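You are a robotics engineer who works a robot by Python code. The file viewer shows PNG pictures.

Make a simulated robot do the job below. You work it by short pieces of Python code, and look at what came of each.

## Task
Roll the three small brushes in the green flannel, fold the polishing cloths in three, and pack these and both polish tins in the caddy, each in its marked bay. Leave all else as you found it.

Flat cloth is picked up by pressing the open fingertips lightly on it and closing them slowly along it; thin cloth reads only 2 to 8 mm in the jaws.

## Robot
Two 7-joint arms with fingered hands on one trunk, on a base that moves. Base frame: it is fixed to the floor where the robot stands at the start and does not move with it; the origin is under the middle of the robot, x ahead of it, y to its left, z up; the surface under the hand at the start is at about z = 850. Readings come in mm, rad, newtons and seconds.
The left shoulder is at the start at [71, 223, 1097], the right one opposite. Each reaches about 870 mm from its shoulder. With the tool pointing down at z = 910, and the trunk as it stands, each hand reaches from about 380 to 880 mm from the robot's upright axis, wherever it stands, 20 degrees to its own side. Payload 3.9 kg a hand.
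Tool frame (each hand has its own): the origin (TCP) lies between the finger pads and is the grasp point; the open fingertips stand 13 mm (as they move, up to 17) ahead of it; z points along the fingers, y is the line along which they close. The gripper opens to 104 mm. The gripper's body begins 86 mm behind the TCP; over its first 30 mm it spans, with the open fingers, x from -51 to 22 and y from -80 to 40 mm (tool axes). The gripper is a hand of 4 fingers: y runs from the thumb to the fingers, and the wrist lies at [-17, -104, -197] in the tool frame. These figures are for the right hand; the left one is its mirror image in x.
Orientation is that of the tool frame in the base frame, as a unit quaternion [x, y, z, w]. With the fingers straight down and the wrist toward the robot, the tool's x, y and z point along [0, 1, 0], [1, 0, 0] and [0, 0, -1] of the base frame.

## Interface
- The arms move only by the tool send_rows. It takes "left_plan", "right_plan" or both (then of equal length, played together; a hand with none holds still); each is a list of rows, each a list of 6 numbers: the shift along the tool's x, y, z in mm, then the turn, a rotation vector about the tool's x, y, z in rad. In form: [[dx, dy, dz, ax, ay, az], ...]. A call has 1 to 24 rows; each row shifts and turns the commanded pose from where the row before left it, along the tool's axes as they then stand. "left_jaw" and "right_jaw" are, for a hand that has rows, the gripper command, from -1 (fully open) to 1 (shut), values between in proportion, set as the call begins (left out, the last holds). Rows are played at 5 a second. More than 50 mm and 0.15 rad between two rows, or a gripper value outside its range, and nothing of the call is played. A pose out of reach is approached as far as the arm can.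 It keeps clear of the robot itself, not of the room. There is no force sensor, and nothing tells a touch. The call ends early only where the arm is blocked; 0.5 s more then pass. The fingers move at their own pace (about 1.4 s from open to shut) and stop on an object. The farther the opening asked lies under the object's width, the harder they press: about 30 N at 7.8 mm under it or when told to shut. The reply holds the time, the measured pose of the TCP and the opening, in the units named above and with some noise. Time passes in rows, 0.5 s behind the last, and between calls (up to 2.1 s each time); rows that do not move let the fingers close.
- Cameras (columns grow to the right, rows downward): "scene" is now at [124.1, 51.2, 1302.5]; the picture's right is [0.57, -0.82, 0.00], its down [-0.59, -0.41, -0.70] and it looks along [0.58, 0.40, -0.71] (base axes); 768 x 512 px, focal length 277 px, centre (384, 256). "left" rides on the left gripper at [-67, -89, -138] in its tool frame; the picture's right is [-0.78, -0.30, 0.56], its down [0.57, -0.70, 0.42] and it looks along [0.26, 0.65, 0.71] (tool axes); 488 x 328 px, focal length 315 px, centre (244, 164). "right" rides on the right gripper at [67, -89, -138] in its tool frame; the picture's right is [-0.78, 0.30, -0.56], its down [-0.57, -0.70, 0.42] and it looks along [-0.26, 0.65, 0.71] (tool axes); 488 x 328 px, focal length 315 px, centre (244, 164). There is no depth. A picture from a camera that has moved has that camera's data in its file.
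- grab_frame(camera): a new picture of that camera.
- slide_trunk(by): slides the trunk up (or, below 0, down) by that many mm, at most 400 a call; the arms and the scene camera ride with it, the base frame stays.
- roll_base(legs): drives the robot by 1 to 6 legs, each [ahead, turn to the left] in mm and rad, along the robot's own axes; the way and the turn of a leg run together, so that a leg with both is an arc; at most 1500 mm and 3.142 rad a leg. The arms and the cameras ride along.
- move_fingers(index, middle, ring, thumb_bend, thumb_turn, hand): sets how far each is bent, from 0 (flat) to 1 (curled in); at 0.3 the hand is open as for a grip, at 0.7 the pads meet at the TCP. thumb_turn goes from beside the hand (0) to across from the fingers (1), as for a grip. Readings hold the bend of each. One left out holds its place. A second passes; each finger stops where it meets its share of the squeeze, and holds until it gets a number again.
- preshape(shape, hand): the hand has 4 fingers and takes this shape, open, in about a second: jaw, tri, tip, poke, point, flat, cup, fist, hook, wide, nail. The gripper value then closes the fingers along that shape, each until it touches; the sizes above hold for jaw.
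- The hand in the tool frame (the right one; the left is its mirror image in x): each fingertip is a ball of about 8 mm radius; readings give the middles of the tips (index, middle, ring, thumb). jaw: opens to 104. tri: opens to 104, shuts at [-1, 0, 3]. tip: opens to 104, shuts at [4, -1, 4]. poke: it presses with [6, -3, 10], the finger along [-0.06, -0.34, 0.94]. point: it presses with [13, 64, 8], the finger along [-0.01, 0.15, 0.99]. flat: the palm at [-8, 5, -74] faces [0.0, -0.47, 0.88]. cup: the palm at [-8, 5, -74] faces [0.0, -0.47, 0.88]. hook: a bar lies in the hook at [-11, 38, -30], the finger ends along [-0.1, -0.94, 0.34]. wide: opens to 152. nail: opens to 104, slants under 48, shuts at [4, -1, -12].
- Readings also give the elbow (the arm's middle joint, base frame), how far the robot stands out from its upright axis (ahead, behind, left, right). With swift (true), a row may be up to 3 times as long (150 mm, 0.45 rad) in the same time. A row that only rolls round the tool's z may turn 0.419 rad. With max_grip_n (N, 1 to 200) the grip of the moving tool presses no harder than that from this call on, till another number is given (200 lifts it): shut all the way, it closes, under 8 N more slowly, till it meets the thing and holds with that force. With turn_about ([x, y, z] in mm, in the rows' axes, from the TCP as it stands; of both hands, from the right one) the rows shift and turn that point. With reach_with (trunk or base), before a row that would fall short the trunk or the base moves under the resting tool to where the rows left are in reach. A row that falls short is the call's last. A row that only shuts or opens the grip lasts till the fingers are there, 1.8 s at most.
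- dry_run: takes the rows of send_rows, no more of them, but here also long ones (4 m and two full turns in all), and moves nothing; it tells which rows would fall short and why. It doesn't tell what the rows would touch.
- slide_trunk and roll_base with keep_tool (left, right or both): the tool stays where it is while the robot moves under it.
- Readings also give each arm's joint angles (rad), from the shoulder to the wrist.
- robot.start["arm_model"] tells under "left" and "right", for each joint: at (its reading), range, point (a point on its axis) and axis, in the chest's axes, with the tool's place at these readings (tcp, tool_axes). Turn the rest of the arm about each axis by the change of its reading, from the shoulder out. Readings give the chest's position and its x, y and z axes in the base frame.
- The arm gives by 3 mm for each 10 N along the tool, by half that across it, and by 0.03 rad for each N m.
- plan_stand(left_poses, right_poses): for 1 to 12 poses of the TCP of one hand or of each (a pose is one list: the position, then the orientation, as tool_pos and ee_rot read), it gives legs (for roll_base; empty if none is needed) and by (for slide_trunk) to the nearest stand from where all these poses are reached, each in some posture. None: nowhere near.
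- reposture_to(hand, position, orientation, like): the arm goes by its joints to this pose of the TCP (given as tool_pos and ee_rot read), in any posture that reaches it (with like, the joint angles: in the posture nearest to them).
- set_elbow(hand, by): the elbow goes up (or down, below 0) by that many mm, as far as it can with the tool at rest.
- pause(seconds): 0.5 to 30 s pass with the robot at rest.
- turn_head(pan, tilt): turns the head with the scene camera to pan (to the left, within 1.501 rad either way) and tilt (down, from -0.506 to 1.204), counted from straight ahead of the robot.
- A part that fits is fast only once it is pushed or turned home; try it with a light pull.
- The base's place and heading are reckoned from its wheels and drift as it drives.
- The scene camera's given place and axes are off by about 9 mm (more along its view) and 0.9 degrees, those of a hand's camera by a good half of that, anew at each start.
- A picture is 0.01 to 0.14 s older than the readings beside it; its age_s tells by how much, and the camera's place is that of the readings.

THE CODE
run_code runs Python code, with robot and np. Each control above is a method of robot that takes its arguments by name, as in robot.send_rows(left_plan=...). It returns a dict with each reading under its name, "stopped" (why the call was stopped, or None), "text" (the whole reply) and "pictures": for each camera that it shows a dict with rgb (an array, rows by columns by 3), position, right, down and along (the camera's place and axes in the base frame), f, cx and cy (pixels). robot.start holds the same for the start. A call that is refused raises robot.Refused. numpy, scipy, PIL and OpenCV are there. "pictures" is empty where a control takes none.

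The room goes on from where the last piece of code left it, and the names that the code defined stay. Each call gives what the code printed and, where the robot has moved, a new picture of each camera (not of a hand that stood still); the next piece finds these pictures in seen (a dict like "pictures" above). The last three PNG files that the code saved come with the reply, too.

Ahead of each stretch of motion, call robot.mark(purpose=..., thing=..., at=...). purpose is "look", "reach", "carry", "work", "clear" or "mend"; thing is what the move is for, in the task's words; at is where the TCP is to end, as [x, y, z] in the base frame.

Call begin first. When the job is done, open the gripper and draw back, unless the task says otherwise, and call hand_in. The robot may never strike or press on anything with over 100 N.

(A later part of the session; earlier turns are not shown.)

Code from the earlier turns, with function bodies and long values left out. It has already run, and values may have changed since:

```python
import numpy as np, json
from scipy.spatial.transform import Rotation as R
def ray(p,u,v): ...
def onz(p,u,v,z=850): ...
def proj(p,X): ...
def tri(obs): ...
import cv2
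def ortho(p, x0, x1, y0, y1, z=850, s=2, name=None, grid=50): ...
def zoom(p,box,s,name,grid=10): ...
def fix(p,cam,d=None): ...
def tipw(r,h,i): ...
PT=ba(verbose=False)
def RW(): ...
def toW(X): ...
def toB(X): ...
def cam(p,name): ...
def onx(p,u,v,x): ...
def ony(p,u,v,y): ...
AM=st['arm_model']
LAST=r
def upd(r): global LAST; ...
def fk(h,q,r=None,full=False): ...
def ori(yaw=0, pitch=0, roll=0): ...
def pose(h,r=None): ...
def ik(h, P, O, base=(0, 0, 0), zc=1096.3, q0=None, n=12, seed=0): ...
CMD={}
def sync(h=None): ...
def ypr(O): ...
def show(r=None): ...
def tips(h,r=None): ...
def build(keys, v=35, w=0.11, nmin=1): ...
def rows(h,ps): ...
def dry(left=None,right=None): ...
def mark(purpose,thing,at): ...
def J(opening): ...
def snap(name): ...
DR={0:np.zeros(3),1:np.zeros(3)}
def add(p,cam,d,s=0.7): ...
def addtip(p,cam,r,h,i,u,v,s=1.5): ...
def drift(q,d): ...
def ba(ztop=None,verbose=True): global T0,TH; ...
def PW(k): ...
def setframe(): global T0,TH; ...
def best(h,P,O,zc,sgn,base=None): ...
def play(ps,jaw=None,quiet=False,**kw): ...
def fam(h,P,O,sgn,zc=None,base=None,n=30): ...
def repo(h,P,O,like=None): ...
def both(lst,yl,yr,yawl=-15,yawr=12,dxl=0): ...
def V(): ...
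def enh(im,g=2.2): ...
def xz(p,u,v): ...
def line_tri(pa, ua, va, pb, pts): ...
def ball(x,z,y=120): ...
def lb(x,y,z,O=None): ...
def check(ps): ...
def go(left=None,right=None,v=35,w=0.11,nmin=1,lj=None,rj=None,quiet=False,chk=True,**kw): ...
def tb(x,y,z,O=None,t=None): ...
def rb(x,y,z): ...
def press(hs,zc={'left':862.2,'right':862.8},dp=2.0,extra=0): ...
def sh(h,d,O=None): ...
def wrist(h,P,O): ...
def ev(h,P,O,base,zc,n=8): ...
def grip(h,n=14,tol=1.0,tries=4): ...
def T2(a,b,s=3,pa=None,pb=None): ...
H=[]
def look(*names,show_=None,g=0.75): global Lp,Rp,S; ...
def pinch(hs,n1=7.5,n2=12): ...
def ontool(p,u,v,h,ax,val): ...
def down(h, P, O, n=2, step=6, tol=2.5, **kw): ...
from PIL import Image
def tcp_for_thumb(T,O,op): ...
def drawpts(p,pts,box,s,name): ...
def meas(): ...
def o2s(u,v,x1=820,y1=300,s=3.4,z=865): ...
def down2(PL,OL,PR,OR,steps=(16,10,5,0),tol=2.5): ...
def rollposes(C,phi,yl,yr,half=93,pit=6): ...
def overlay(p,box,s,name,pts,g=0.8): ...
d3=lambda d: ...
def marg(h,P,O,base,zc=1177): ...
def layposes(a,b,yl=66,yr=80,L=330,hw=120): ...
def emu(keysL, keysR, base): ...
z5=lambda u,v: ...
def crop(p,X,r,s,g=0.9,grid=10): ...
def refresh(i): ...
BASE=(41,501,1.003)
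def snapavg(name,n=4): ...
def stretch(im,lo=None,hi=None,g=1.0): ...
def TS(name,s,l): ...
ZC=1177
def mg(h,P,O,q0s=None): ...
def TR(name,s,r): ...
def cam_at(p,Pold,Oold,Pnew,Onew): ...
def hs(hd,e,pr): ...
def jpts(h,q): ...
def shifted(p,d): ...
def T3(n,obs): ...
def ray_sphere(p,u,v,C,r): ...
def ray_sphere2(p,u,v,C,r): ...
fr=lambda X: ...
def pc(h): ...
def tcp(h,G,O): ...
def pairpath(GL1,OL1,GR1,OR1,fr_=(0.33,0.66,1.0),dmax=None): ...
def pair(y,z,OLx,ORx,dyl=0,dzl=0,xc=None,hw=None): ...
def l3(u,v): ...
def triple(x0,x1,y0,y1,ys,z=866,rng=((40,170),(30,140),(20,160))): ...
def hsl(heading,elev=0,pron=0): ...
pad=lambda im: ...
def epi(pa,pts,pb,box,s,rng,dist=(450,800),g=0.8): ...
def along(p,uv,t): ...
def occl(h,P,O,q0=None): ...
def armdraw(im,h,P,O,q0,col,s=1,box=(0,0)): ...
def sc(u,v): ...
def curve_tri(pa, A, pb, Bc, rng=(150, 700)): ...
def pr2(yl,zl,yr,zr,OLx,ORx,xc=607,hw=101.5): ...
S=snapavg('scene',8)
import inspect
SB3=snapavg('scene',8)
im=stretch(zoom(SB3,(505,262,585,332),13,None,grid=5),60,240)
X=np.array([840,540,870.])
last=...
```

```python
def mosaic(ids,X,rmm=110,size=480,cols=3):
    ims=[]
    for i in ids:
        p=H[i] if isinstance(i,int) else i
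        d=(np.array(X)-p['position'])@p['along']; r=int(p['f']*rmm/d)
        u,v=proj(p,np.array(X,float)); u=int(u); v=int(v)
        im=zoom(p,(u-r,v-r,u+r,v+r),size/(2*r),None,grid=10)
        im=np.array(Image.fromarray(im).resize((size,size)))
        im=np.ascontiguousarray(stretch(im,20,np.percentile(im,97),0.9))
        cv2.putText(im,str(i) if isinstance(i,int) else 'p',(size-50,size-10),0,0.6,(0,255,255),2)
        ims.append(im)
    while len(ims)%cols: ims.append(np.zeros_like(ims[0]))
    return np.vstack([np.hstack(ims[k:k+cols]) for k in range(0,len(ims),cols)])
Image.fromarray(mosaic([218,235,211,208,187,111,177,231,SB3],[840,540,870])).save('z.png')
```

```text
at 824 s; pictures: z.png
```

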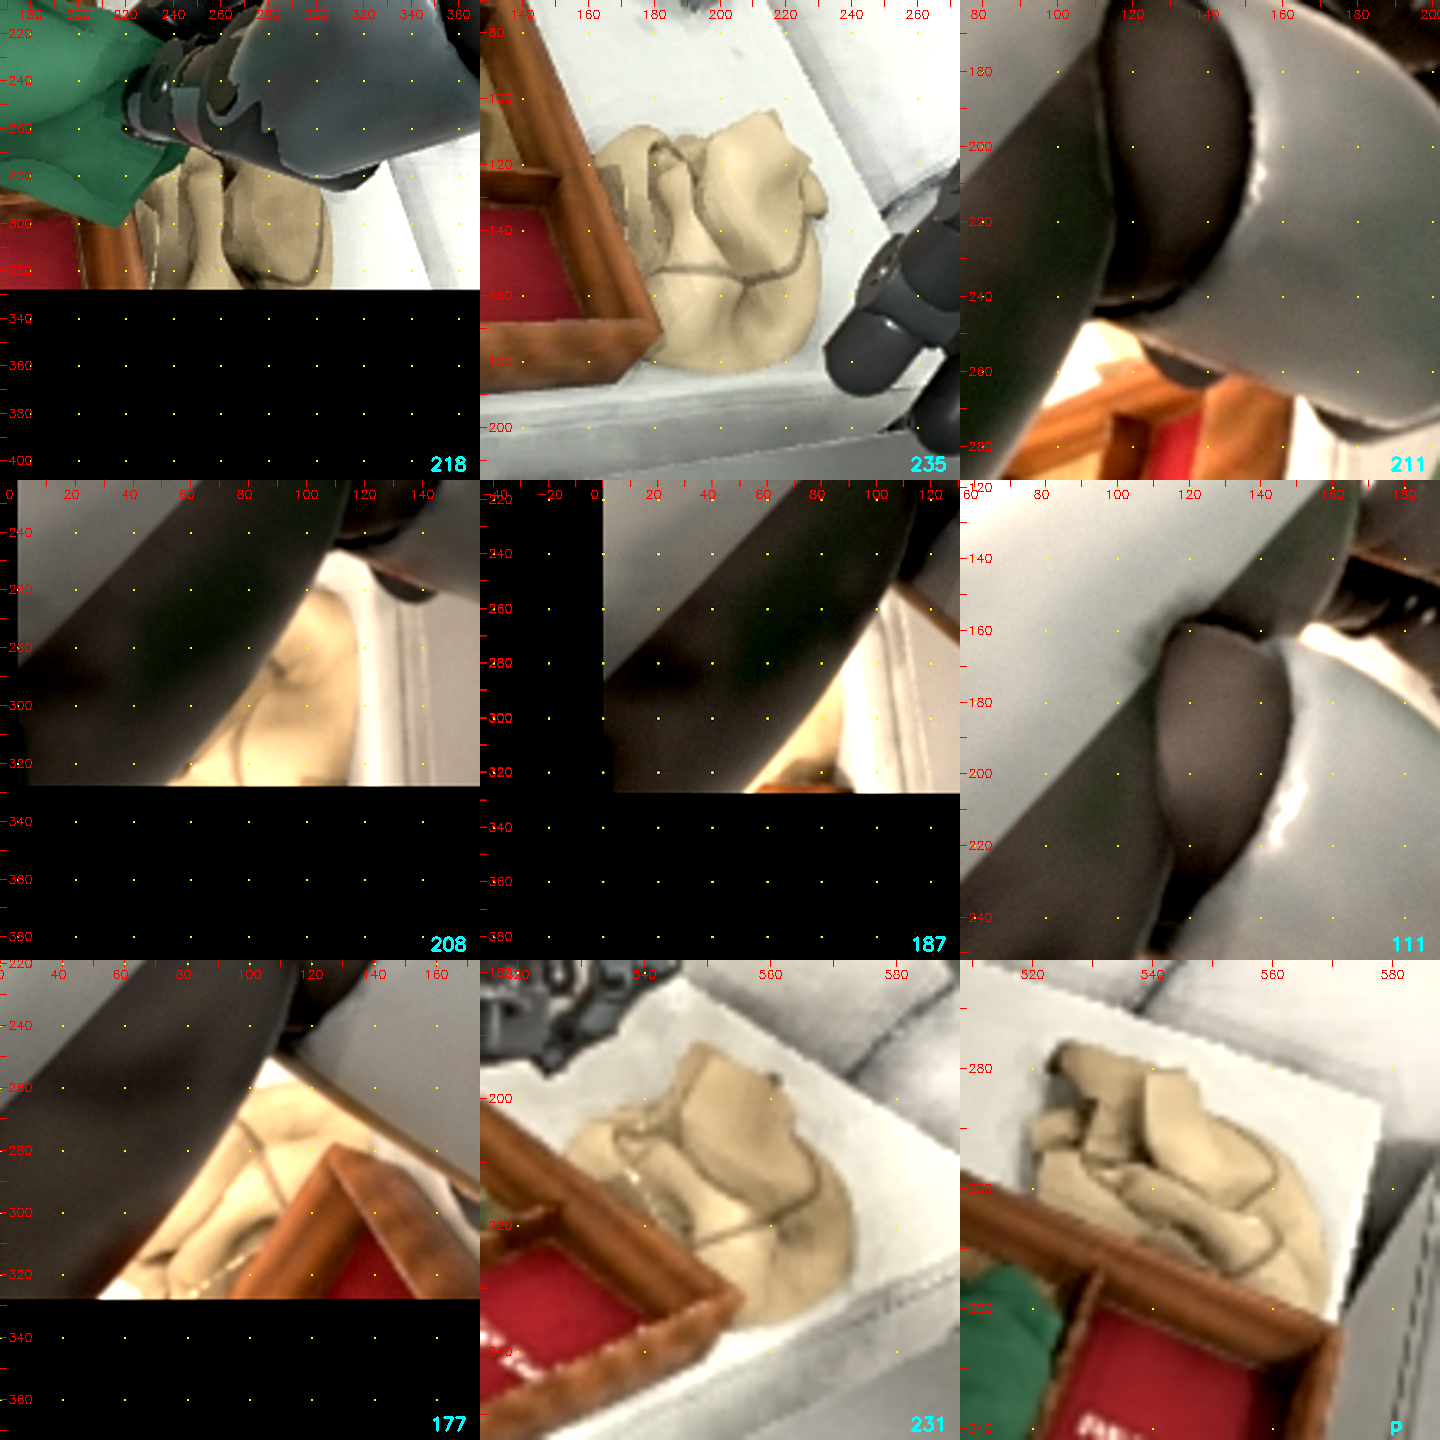

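```python
a=stretch(zoom(H[235],(150,90,245,190),10,None,grid=5),90,235)
Image.fromarray(a).save('z.png')
b=stretch(zoom(H[218],(215,255,320,328),10,None,grid=5),40,220)
Image.fromarray(b).save('z2.png')
print(H[235]['position'],H[218]['position'])
```

```text
[ 530.60825486  318.97370156 1159.37125702] [ 585.40696019  518.63329314 1146.62083854]
at 824 s; pictures: z.png, z2.png
```

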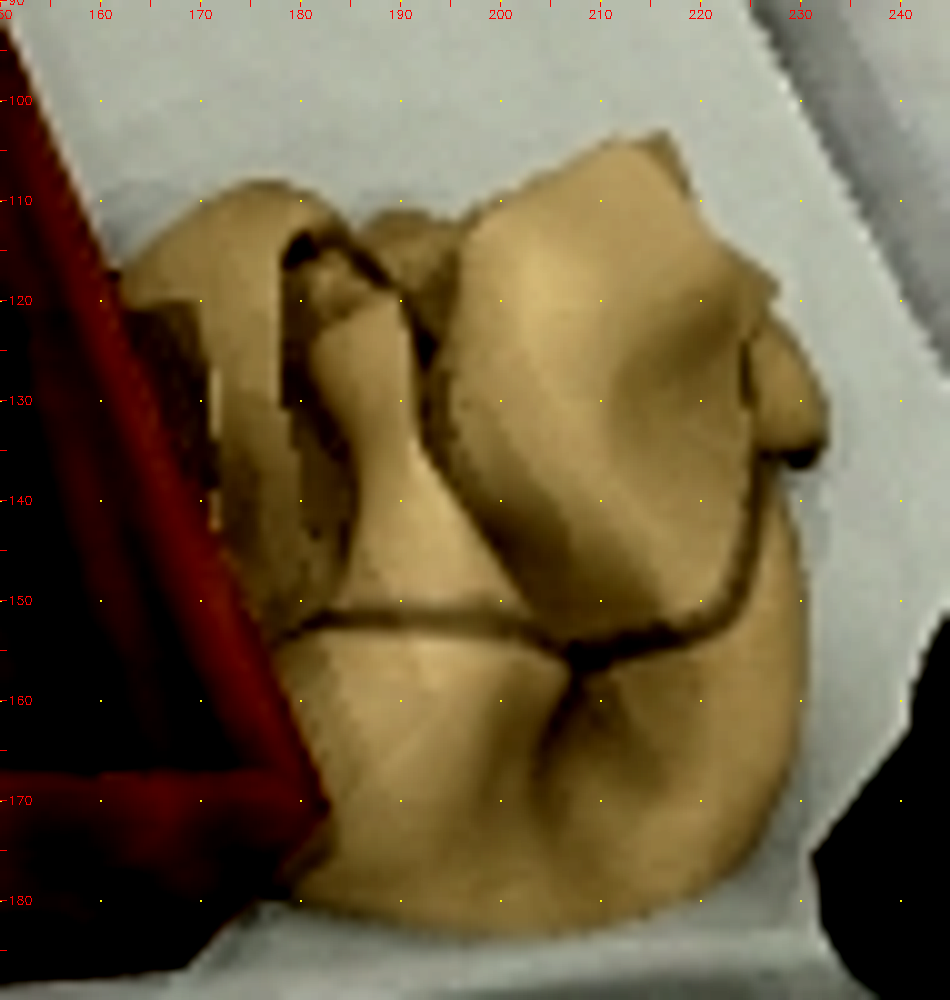

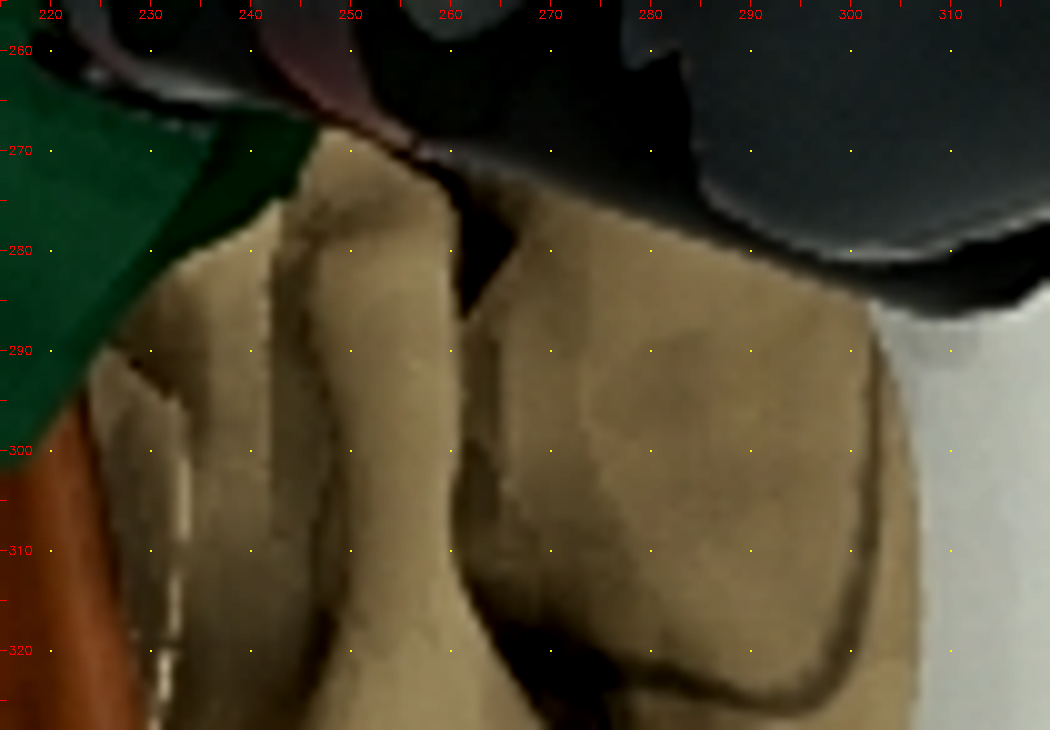

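```python
pts=[(212,104),(197,112),(227,118),(225,124),(222,152),(207,156),(217,103)]
a=epi(H[235],pts,SB3,(505,262,585,332),12,(60,240),dist=(400,560))
Image.fromarray(a).save('z.png')
b=epi(H[235],pts,H[231],(515,180,585,245),13,(60,240),dist=(400,560))
Image.fromarray(b).save('z2.png')
```

```text
at 824 s; pictures: z.png, z2.png
```

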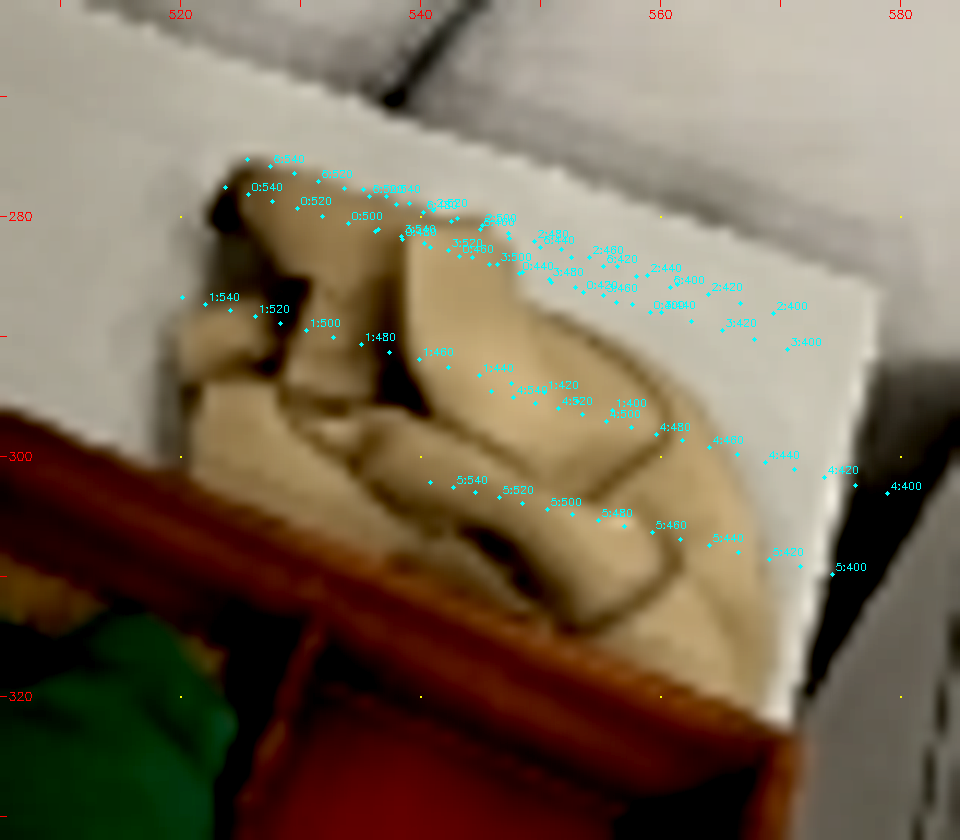

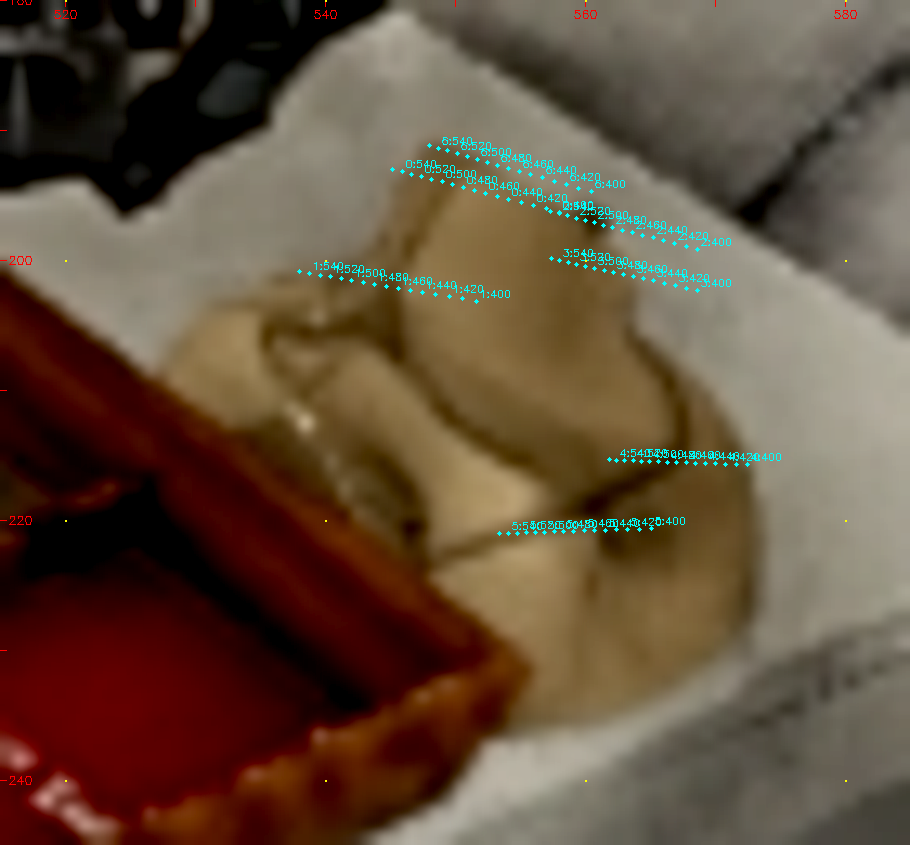

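```python
for uv,t in zip(pts,(468,462,500,485,478,490,545)): print(uv,along(H[235],uv,t).round())
B4=(42,250,1.0)
qH=LAST['right_joint angles']; qL=[0.8,1,-0.6,1.4,1.1,-0.76,0.13]
print(np.array(AM['right']['range']).round(2).T)
def mg2(h,P,O,base,q0,zc=1177):
    r=ik(h,np.array(P,float),O,base=base,zc=zc,n=1,q0=q0)
    return [(round(m,2),q.round(1).tolist(),e.round().tolist()) for q,e,m in r]
for yaw in (0,20,40,60,80):
    for pit in (0,20,40):
        print(yaw,pit,mg2('right',(850,560,915),ori(yaw,pit),B4,qH),mg2('right',(850,560,915),ori(yaw,pit),B4,qL))
```

```text
(212, 104) [843. 574. 921.]
(197, 112) [824. 570. 905.]
(227, 118) [883. 566. 904.]
(225, 124) [871. 552. 904.]
(222, 152) [864. 517. 880.]
(207, 156) [855. 526. 856.]
(217, 103) [900. 613. 888.]
[[-1.15 -0.4  -2.57  0.03 -2.86 -2.01 -3.  ]
 [ 2.97  2.57  2.57  2.51  2.86  2.01  3.  ]]
0 0 [(np.float64(0.07), [1.8, 1.0, -2.5, 1.2, 1.6, -0.7, 1.7], [533.0, 314.0, 1275.0])] [(np.float64(0.66), [0.8, 0.9, -0.6, 1.1, 0.5, -1.4, 1.2], [539.0, 262.0, 1081.0])]
0 20 [(np.float64(0.03), [1.8, 1.1, -2.5, 1.4, 0.9, -0.9, 2.3], [539.0, 300.0, 1272.0])] [(np.float64(0.71), [0.6, 0.8, -0.5, 1.3, 0.0, -1.3, 1.4], [519.0, 239.0, 1032.0])]
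0 40 [(np.float64(0.03), [1.6, 1.0, -2.5, 1.4, 0.5, -1.2, 2.6], [540.0, 314.0, 1243.0])] [(np.float64(0.84), [0.5, 0.6, -0.4, 1.2, -0.6, -1.2, 1.5], [480.0, 240.0, 981.0])]
20 0 [(np.float64(0.03), [1.8, 1.1, -2.5, 1.3, 1.5, -0.5, 1.4], [539.0, 290.0, 1282.0])] [(np.float64(0.86), [0.7, 1.0, -0.6, 1.2, 0.7, -1.2, 0.9], [548.0, 227.0, 1091.0])]
20 20 [(np.float64(0.03), [1.7, 1.2, -2.5, 1.5, 0.4, -0.6, 2.3], [551.0, 250.0, 1272.0])] [(np.float64(1.01), [0.5, 1.0, -0.4, 1.4, 0.2, -1.0, 1.2], [527.0, 186.0, 1040.0])]
20 40 [(np.float64(0.03), [1.6, 1.2, -2.5, 1.5, 0.0, -0.9, 2.7], [556.0, 256.0, 1248.0])] [(np.float64(1.06), [0.3, 0.7, -0.2, 1.4, -0.6, -0.8, 1.3], [468.0, 190.0, 965.0])]
40 0 [(np.float64(0.03), [1.7, 1.2, -2.5, 0.9, -0.5, 0.4, 3.0], [553.0, 263.0, 1254.0])] [(np.float64(1.02), [0.7, 1.1, -0.6, 1.2, 1.0, -1.0, 0.5], [553.0, 212.0, 1104.0])]
40 20 [(np.float64(0.1), [1.6, 1.4, -2.5, 1.3, -0.4, -0.2, 2.8], [557.0, 218.0, 1259.0])] [(np.float64(1.08), [0.4, 1.1, -0.5, 1.4, 0.5, -0.7, 0.9], [536.0, 152.0, 1065.0])]
40 40 [(np.float64(0.3), [1.0, 1.5, -1.7, 1.3, -0.7, -0.5, 2.7], [562.0, 161.0, 1184.0])] [(np.float64(1.11), [0.2, 0.7, -0.1, 1.4, -0.2, -0.4, 0.9], [468.0, 161.0, 967.0])]
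60 0 [(np.float64(0.41), [1.4, 1.2, -2.2, 0.8, -0.3, 0.6, 2.4], [561.0, 247.0, 1216.0])] [(np.float64(1.05), [0.8, 1.1, -0.6, 1.1, 1.3, -0.9, -0.0], [556.0, 219.0, 1114.0])]
60 20 [(np.float64(1.09), [0.9, 1.4, -1.5, 1.2, -0.1, 0.2, 1.8], [562.0, 164.0, 1177.0])] [(np.float64(1.15), [0.5, 1.2, -0.5, 1.4, 1.2, -0.5, 0.1], [546.0, 148.0, 1093.0])]
60 40 [(np.float64(1.13), [0.3, 1.0, -0.3, 1.2, -0.3, 0.2, 1.4], [517.0, 131.0, 1037.0])] [(np.float64(1.12), [0.2, 1.1, -0.4, 1.4, 0.9, -0.1, 0.3], [522.0, 121.0, 1053.0])]
80 0 [(np.float64(0.4), [1.3, 1.1, -2.0, 0.4, -0.1, 0.9, 1.9], [556.0, 275.0, 1167.0])] [(np.float64(0.73), [0.9, 1.0, -0.6, 0.8, 1.6, -1.1, -0.7], [554.0, 260.0, 1131.0])]
80 20 [(np.float64(0.8), [1.0, 1.3, -1.6, 0.8, 0.1, 0.7, 1.5], [564.0, 202.0, 1160.0])] [(np.float64(0.98), [0.6, 1.1, -0.4, 1.0, 1.8, -0.8, -0.8], [552.0, 191.0, 1098.0])]
80 40 [(np.float64(0.85), [0.6, 1.2, -1.1, 0.9, 0.4, 0.7, 1.1], [552.0, 171.0, 1104.0])] [(np.float64(0.79), [0.4, 1.0, -0.0, 1.0, 2.1, -0.8, -1.2], [532.0, 175.0, 1051.0])]
at 824 s; pictures: none, as the robot has not moved
```

```python
PL,OL=CMD['left']; PR,OR_=CMD['right']
kl=[(PL+[0,0,30],OL),(np.array([470,870,990.]),ori(20,26)),(np.array([410,850,1060.]),ori(15,38))]
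for end,oe in (((660,700,1030.),ori(55,12)),((660,700,1030.),ori(55,20))):
    kr=[(PR+[0,0,35],OR_),(np.array([700,800,1000.]),ori(68,4)),(np.array(end),oe)]
    dry(kl,kr)
print({k:v for k,v in LAST.items() if 'stands' in k or 'robot' in k or 'out' in k})
```

```text
every row is in reach
every row is in reach
{"left joints allow a turn about the tool's z of": [0.873, -1.047], 'robot x, y, heading': [-153.8, 481.1, 1.377], 'stands out': [746.0, 239.0, 297.0, 518.0]}
at 824 s; pictures: scene
```

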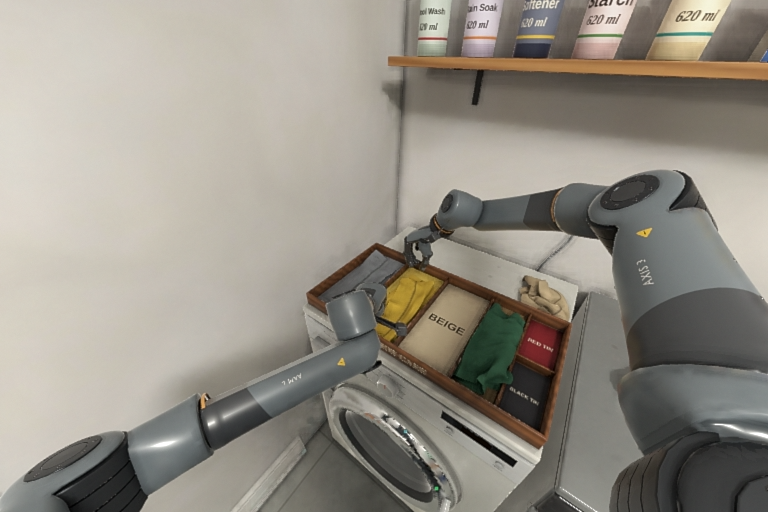

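```python
mark('clear','yellow polishing cloth',(660,700,1030))
kr=[(PR+[0,0,35],OR_),(np.array([700,800,1000.]),ori(68,4)),(np.array([660,700,1030.]),ori(55,16))]
go(left=kl,right=kr,v=32,rj=J(26))
look('scene','left','right')
Image.fromarray(enh(zoom(S,(290,225,600,460),4.5,None,grid=0),0.85)).save('s.png')
print(LAST['stands out'])
```

```text
left [ 409.2  851.8 1060.4] ypr [15.1 38.1  0.2] err [-0.8  1.8  0.4] open 2.1 tri bend [0.68, 0.69, 0.95, 0.69, 1.0] 
    q [ 0.82  0.68 -1.08  2.26  0.01 -0.95  1.08] elb [ -95.  942. 1037.]
right [ 660.8  700.8 1028.8] ypr [54.7 16.2 -0.1] err [ 0.8  0.8 -1.2] open 25.7 tri bend [0.6, 0.6, 0.95, 0.6, 1.0] 
    q [ 0.04  0.58  0.68  2.08 -2.32  1.48  2.99] elb [433. 374. 949.]
t 828.5 base [ 41. 501.] 1.003 chest z 1176.8
[554.0, 239.0, 421.0, 523.0]
at 828 s; pictures: scene, right, left, l.png, r.png, s.png
```

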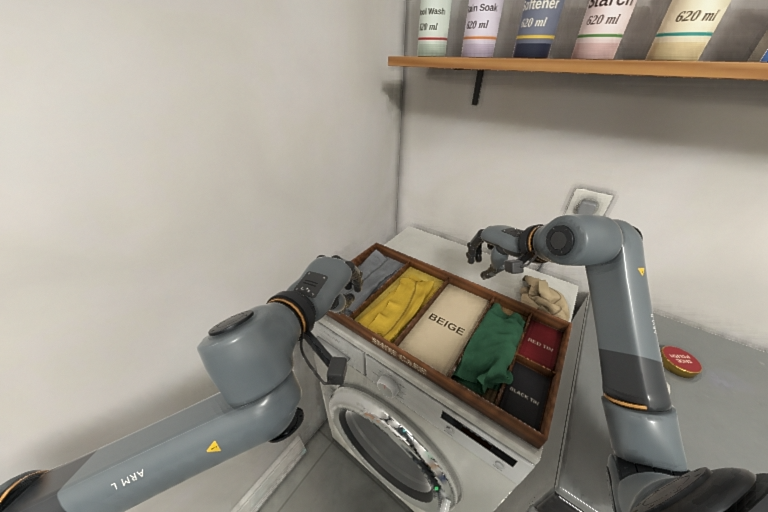

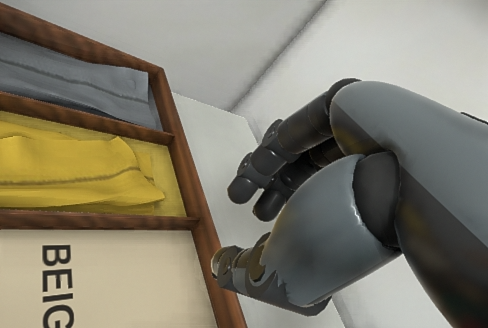

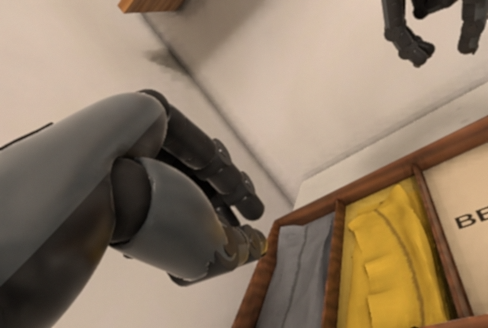

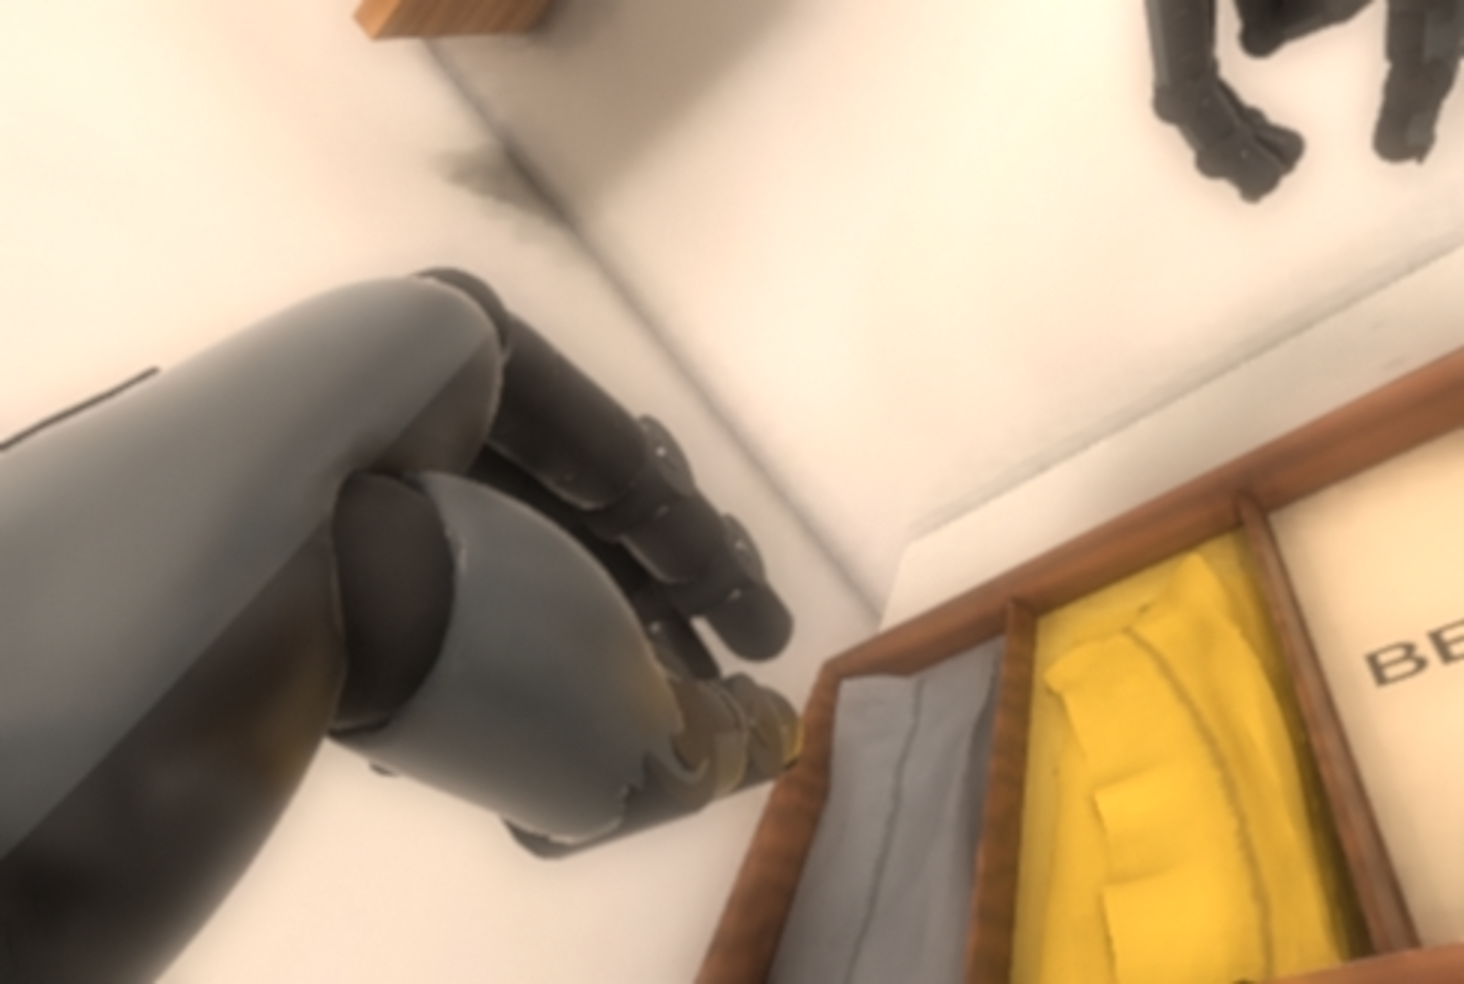

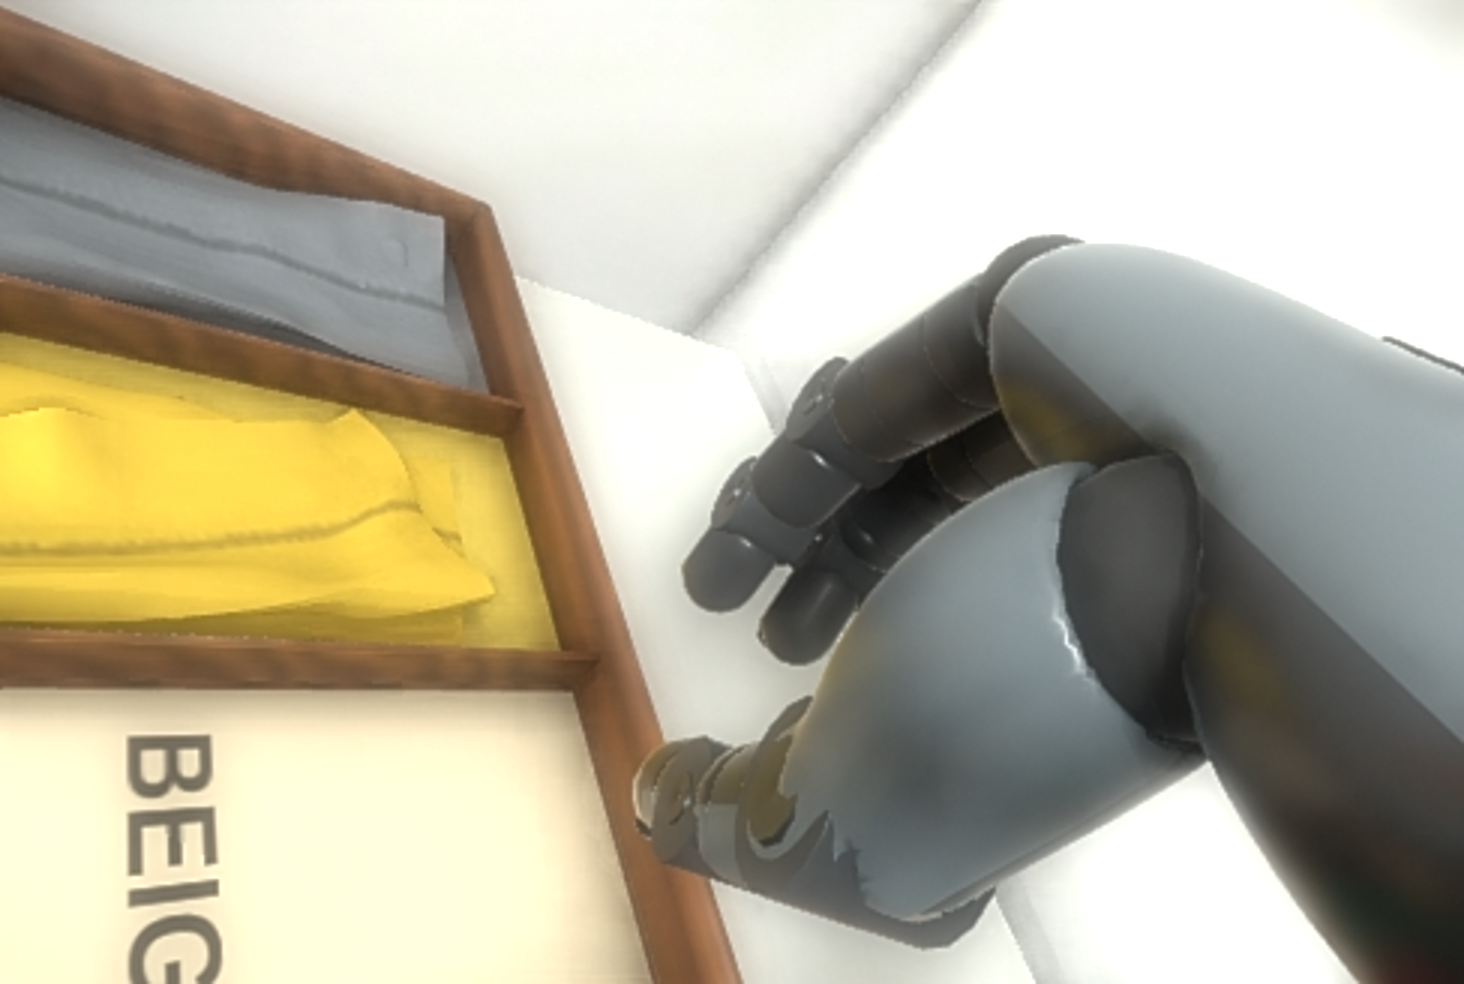

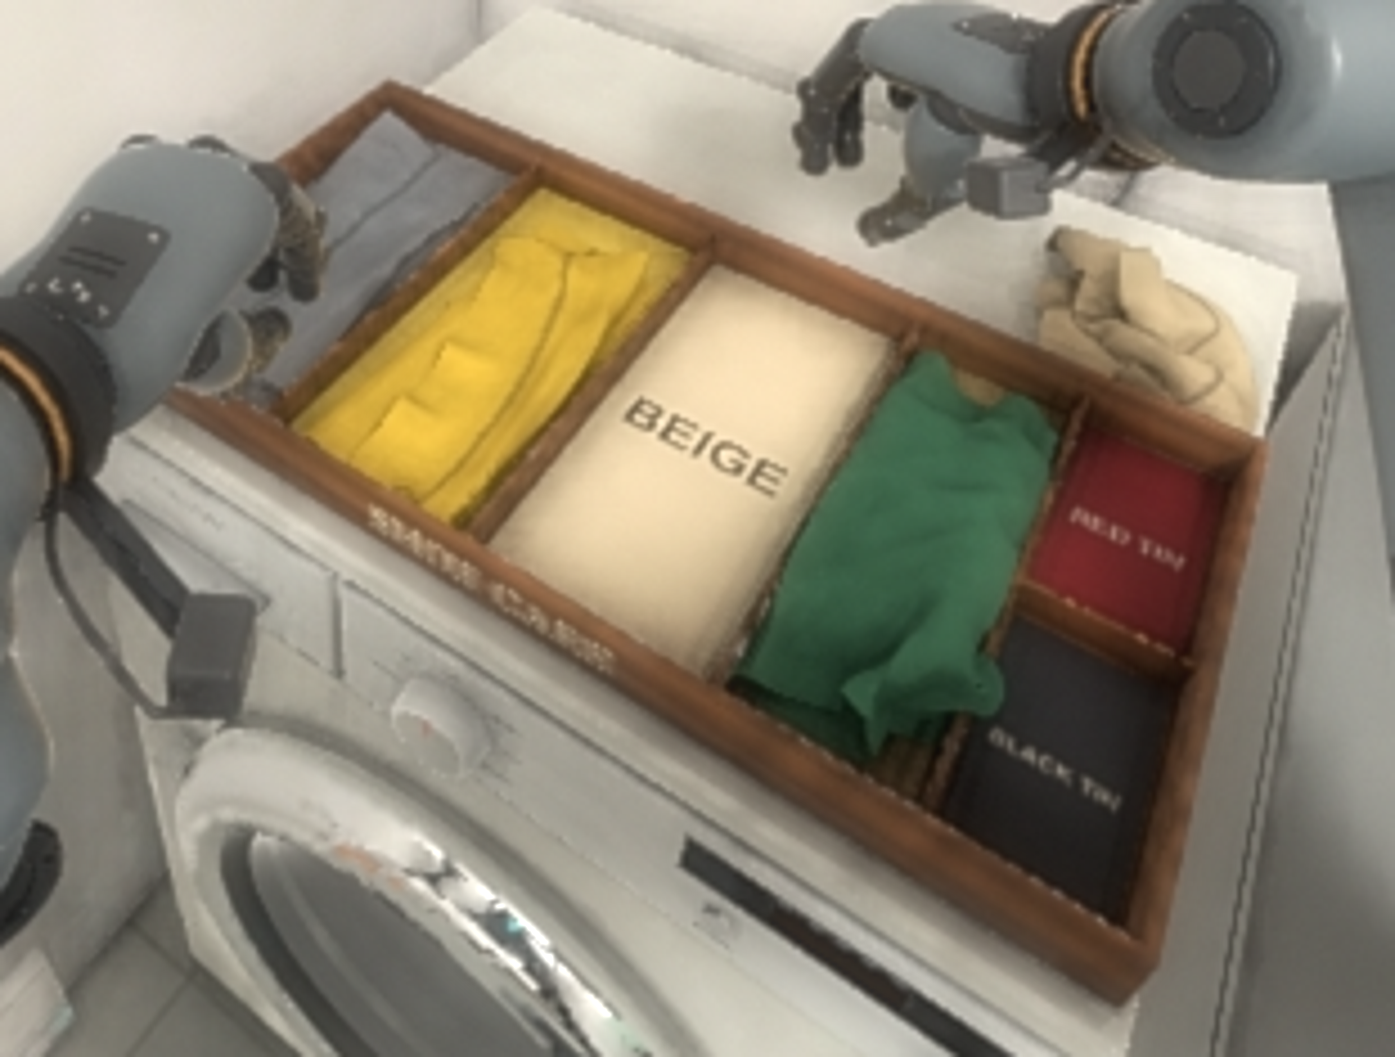

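```python
q0=np.array(LAST['right_joint angles'])
def fkW(h,q,base=BASE,zc=1177):
    p,A,pts_,ax=fk(h,np.array(q),full=True); Rb=R.from_rotvec([0,0,base[2]]); o=np.array([base[0],base[1],zc])
    return Rb.apply(p)+o,Rb.apply(pts_)+o
for P,O in (((650,690,1060),ori(45,18)),((640,700,1080),ori(40,20))):
    sols=ik('right',np.array(P,float),O,base=BASE,zc=1177,n=1,q0=[0.4,1.3,-0.6,2.0,1.3,-0.7,0.2])
    for q,e,m in sols:
        print(q.round(2),e.round(),round(m,2))
        for f in np.linspace(0,1,7):
            p,pp=fkW('right',q0*(1-f)+q*f); print('  ',p.round(),pp[3].round(),pp[5].round())
```

```text
[-0.62  1.35  0.6   2.42  0.75 -1.01  0.95] [ 467.  231. 1142.] 0.09
   [ 659.  704. 1029.] [432. 374. 947.] [ 583.  567. 1189.]
   [ 600.  744. 1128.] [440. 333. 969.] [ 558.  542. 1213.]
   [ 548.  747. 1233.] [445. 297. 997.] [ 543.  524. 1235.]
   [ 552.  731. 1312.] [ 450.  269. 1030.] [ 538.  517. 1251.]
   [ 612.  727. 1317.] [ 455.  248. 1066.] [ 542.  524. 1257.]
   [ 668.  728. 1219.] [ 461.  235. 1104.] [ 548.  542. 1246.]
   [ 650.  690. 1060.] [ 467.  231. 1142.] [ 549.  565. 1215.]
[-0.54  1.38  0.55  2.46  0.67 -1.14  1.1 ] [ 479.  243. 1144.] 0.05
   [ 659.  704. 1029.] [432. 374. 947.] [ 583.  567. 1189.]
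   [ 598.  750. 1136.] [443. 336. 970.] [ 555.  546. 1217.]
   [ 540.  754. 1246.] [451. 303. 999.] [ 535.  531. 1240.]
   [ 538.  738. 1329.] [ 459.  277. 1032.] [ 526.  527. 1258.]
   [ 595.  735. 1336.] [ 466.  257. 1068.] [ 525.  536. 1265.]
   [ 652.  740. 1239.] [ 472.  246. 1106.] [ 527.  556. 1257.]
   [ 640.  700. 1080.] [ 479.  243. 1144.] [ 524.  581. 1229.]
at 828 s; pictures: none, as the robot has not moved
```

```python
last=None
for i,p in enumerate(H):
    if p['rgb'].shape[1]==768:
        key=(tuple((p['position']/60).round()),tuple((p['along']*5).round()))
        if key!=last: print(i,p['position'].round(),p['along'].round(2)); last=key
print(LAST['text'])
```

```text
0 [ 181.   20. 1380.] [ 0.65  0.13 -0.75]
213 [ 118.  245. 1380.] [ 0.32  0.58 -0.75]
236 [  20.  233. 1389.] [-0.5   0.53 -0.69]
237 [ 140.  603. 1401.] [ 0.67  0.46 -0.59]
time_s: 828.5
left_tool_pos: [60.5, 941.8, 1060.4]
left_ee_rot: [0.426, 0.844, 0.292, 0.145]
left_opening: 2.1
left_shape: tri
left_bend: [0.68, 0.69, 0.95, 0.69, 1.0]
left_fingertips: [[-8.0, 10.5, 5.0], [10.4, 9.1, 4.0], [29.4, -6.9, -53.5], [0.1, -10.2, 2.6]]
left_joint angles: [0.822, 0.682, -1.079, 2.26, 0.012, -0.953, 1.082]
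left_elbow: [-441.2, 841.2, 1036.9]
right_tool_pos: [349.9, 893.3, 1028.8]
right_ee_rot: [0.119, 0.983, 0.14, 0.018]
right_opening: 25.7
right_shape: tri
right_bend: [0.6, 0.6, 0.95, 0.6, 1.0]
right_fingertips: [[9.1, 20.5, 4.0], [-11.0, 20.9, 4.2], [-29.7, -6.6, -54.3], [0.3, -20.5, 3.0]]
right_joint angles: [0.037, 0.585, 0.682, 2.08, -2.318, 1.48, 2.986]
right_elbow: [257.2, 506.0, 949.1]
left joints allow a turn about the tool's z of: [2.967, -1.396]
right joints allow a turn about the tool's z of: [0.349, -6.109]
trunk travel left (down, up): [-630.0, 310.0]
robot x, y, heading: [-153.8, 481.1, 1.377]
stands out: [554.0, 239.0, 421.0, 523.0]
chest position: [-152.2, 479.3, 1176.8]
chest axes: [[0.1943, 0.9809, -0.0004], [-0.9809, 0.1943, 0.0], [0.0001, 0.0004, 1.0]]
head pan, tilt: [-0.38, 0.621]
at 828 s; pictures: none, as the robot has not moved
```

```python
Image.fromarray(enh(np.array(Image.fromarray(H[236]['rgb']).resize((1536,1024),Image.BICUBIC)),0.9)).save('s.png')
ortho(H[236],-1100,400,200,1300,z=0,s=0.7,name='o.png',grid=100);
```

```text
at 828 s; pictures: s.png, o.png
```

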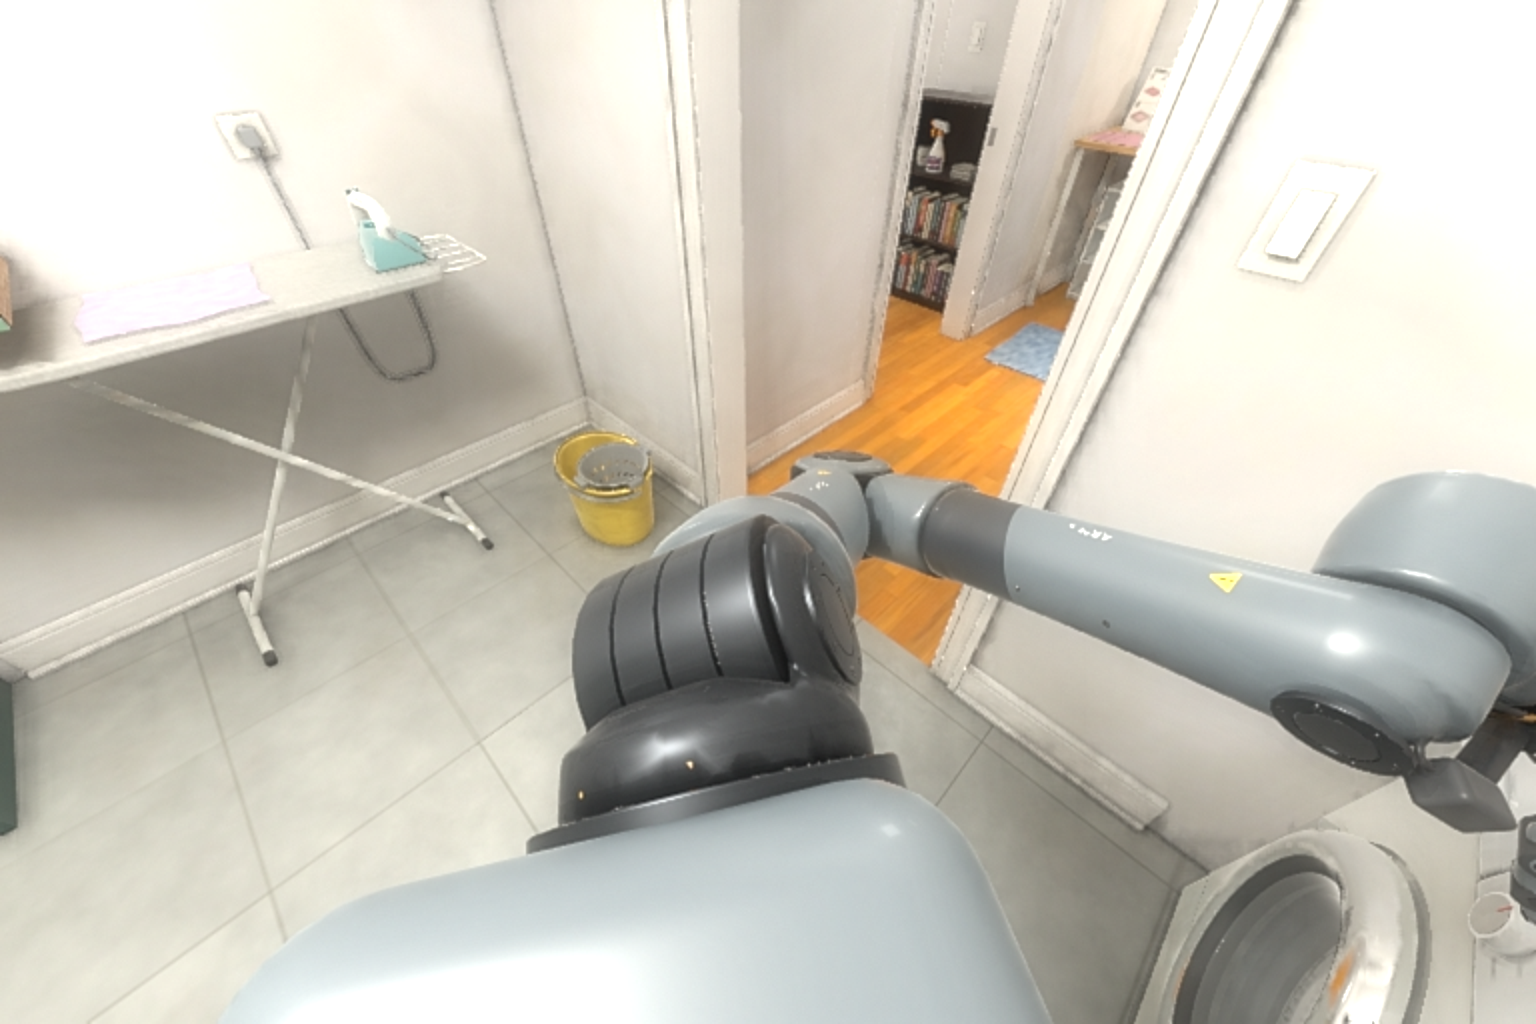

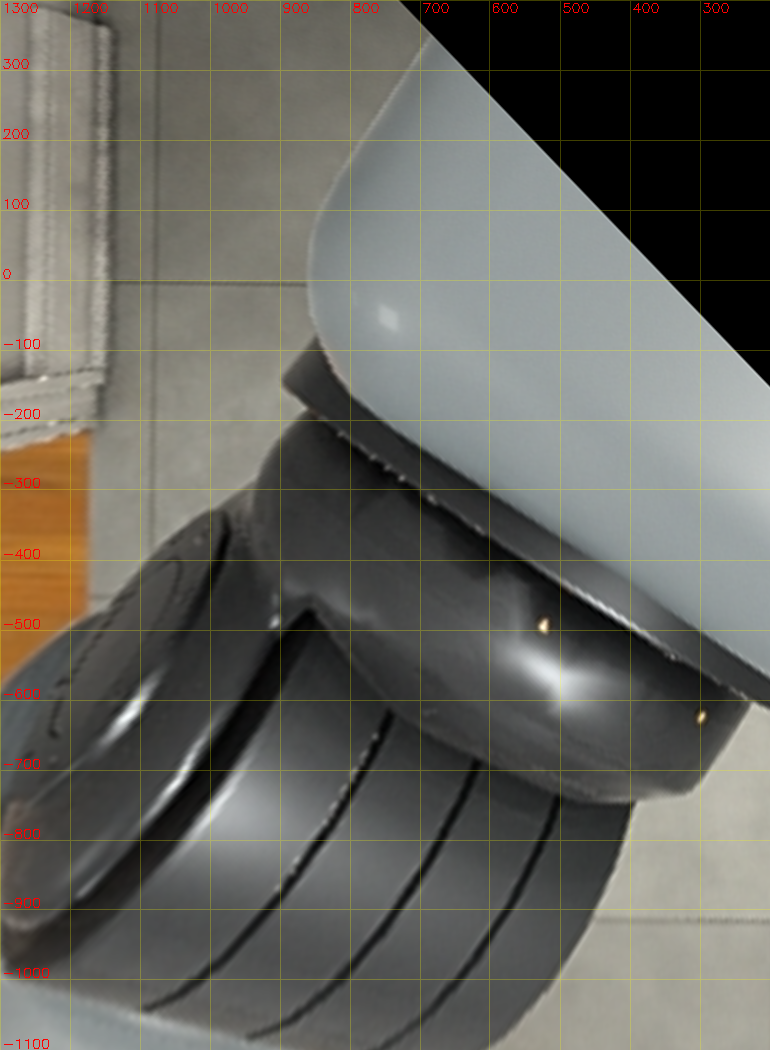

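```python
def simlegs(legs,b0=BASE):
    x,y,h=b0; out=[(x,y,h)]
    for d,t in legs:
        for k in range(20):
            h+=t/40; x+=d/20*np.cos(h); y+=d/20*np.sin(h); h+=t/40; out.append((x,y,h))
    return np.array(out)
def ride(P,path,b0=BASE):
    rel=np.array(P[:2])-b0[:2]
    return np.array([np.array(b[:2])+R.from_rotvec([0,0,b[2]-b0[2]]).apply([*rel,0])[:2] for b in path])
for legs in ([[-90,0.3],[-25,0.6],[-85,0],[-20,-0.9]],[[-60,0],[-25,0.85],[-115,0],[-20,-0.85]],[[-70,0.15],[-25,0.7],[-110,0],[-20,-0.85]]):
    pa=simlegs(legs); e=ride((433,374),pa)
    d=np.hypot(np.maximum(465-e[:,0],0),np.maximum(484-e[:,1],0))
    print(pa[-1].round(2),pa[:,0].max().round(),'elbow',d.min().round(),'hands y',ride((661,701),pa)[:,1].max().round(),ride((409,852),pa)[:,1].max().round(),ride((-95,942),pa)[:,1].max().round())
```

```text
[ 30.86 294.88   1.  ] 41.0 elbow 54.0 hands y 1004.0 908.0 942.0
[ 34.54 296.75   1.  ] 41.0 elbow 49.0 hands y 1024.0 937.0 942.0
[ 34.13 290.09   1.  ] 41.0 elbow 51.0 hands y 1013.0 926.0 942.0
at 828 s; pictures: none, as the robot has not moved
```

```python
mark('reach','beige polishing cloth',(650,495,1030))
r=upd(robot.roll_base(legs=[[-90,0.3],[-25,0.6],[-85,0],[-20,-0.9]]))
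print(r['stopped']); sync(); show()
STAND=4; DR[4]=DR[3].copy()
look('scene','right')
print(list(PT.keys()))
ks=['cBLt','cFLt','cBRt','cFRb','yeBL','beBL','grBL','redBL','blkBL','d3T','d4T','dBL','dBR','zs2','zs3','rtin','btin']
overlay(S,(330,150,730,450),3.6,'z.png',{k:PW(k) for k in ks})
for k in ks: print(k,PW(k).round(1),proj(S,PW(k)).round(1))
```

```text
None
left [ 403.3  643.4 1059. ] ypr [14.7 38.   0.2] err [0. 0. 0.] open 2.1 tri bend [0.68, 0.69, 0.95, 0.69, 1.0] 
    q [ 0.82  0.68 -1.08  2.26  0.01 -0.96  1.08] elb [-101.  737. 1038.]
right [ 651.6  489.8 1028.9] ypr [54.6 16.  -0.1] err [0. 0. 0.] open 25.7 tri bend [0.6, 0.6, 0.95, 0.6, 1.0] 
    q [ 0.04  0.58  0.68  2.08 -2.32  1.48  2.98] elb [422. 162. 950.]
t 834.8 base [ 29. 294.] 1.001 chest z 1177.1
['BL', 'BR', 'FL', 'FR', 'btin', 'buff', 'poke', 'welt', 'zWBR', 'zs1', 'zs2', 'zw', 'blkBL', 'cBRt', 'cFRb', 'dBR', 'divT', 'redBL', 'rtin', 'zs3', 'dhead', 'Sl', 'beBL', 'd3T', 'd4T', 'yc', 'yeBL', 'cBLt', 'grBL', 'cFLt', 'dBL']
cBLt [ 776.6 1069.5  891.7] [331.8 223.4]
cFLt [ 467.6 1069.4  892.8] [259.6 263.7]
cBRt [772.3 483.4 889. ] [486.  286.3]
cFRb [464.2 486.  853.8] [433.2 378.3]
yeBL [767.3 927.  859.4] [360.2 244.1]
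beBL [763.3 792.1 861.5] [391.2 257.3]
grBL [ 768.  1060.8  860.2] [332.7 232.3]
redBL [762.4 561.8 860.4] [456.2 284.9]
blkBL [610.8 561.9 860.8] [432.7 316.8]
d3T [768.5 799.4 874.6] [390.3 252.6]
d4T [770.2 934.2 874.4] [359.  239.5]
dBL [1006.4 1074.2  850.4] [368.4 210.9]
dBR [997.8 476.1 849.1] [507.1 259.7]
zs2 [549.1 307.  851.1] [532.1 395.2]
zs3 [798.3 381.1 850.9] [522.7 306.2]
rtin [815.7 268.1 876.3] [574.  314.1]
btin [643.4 -57.9 871.5] [792. 472.]
at 835 s; pictures: scene, right, left, r.png, z.png
```

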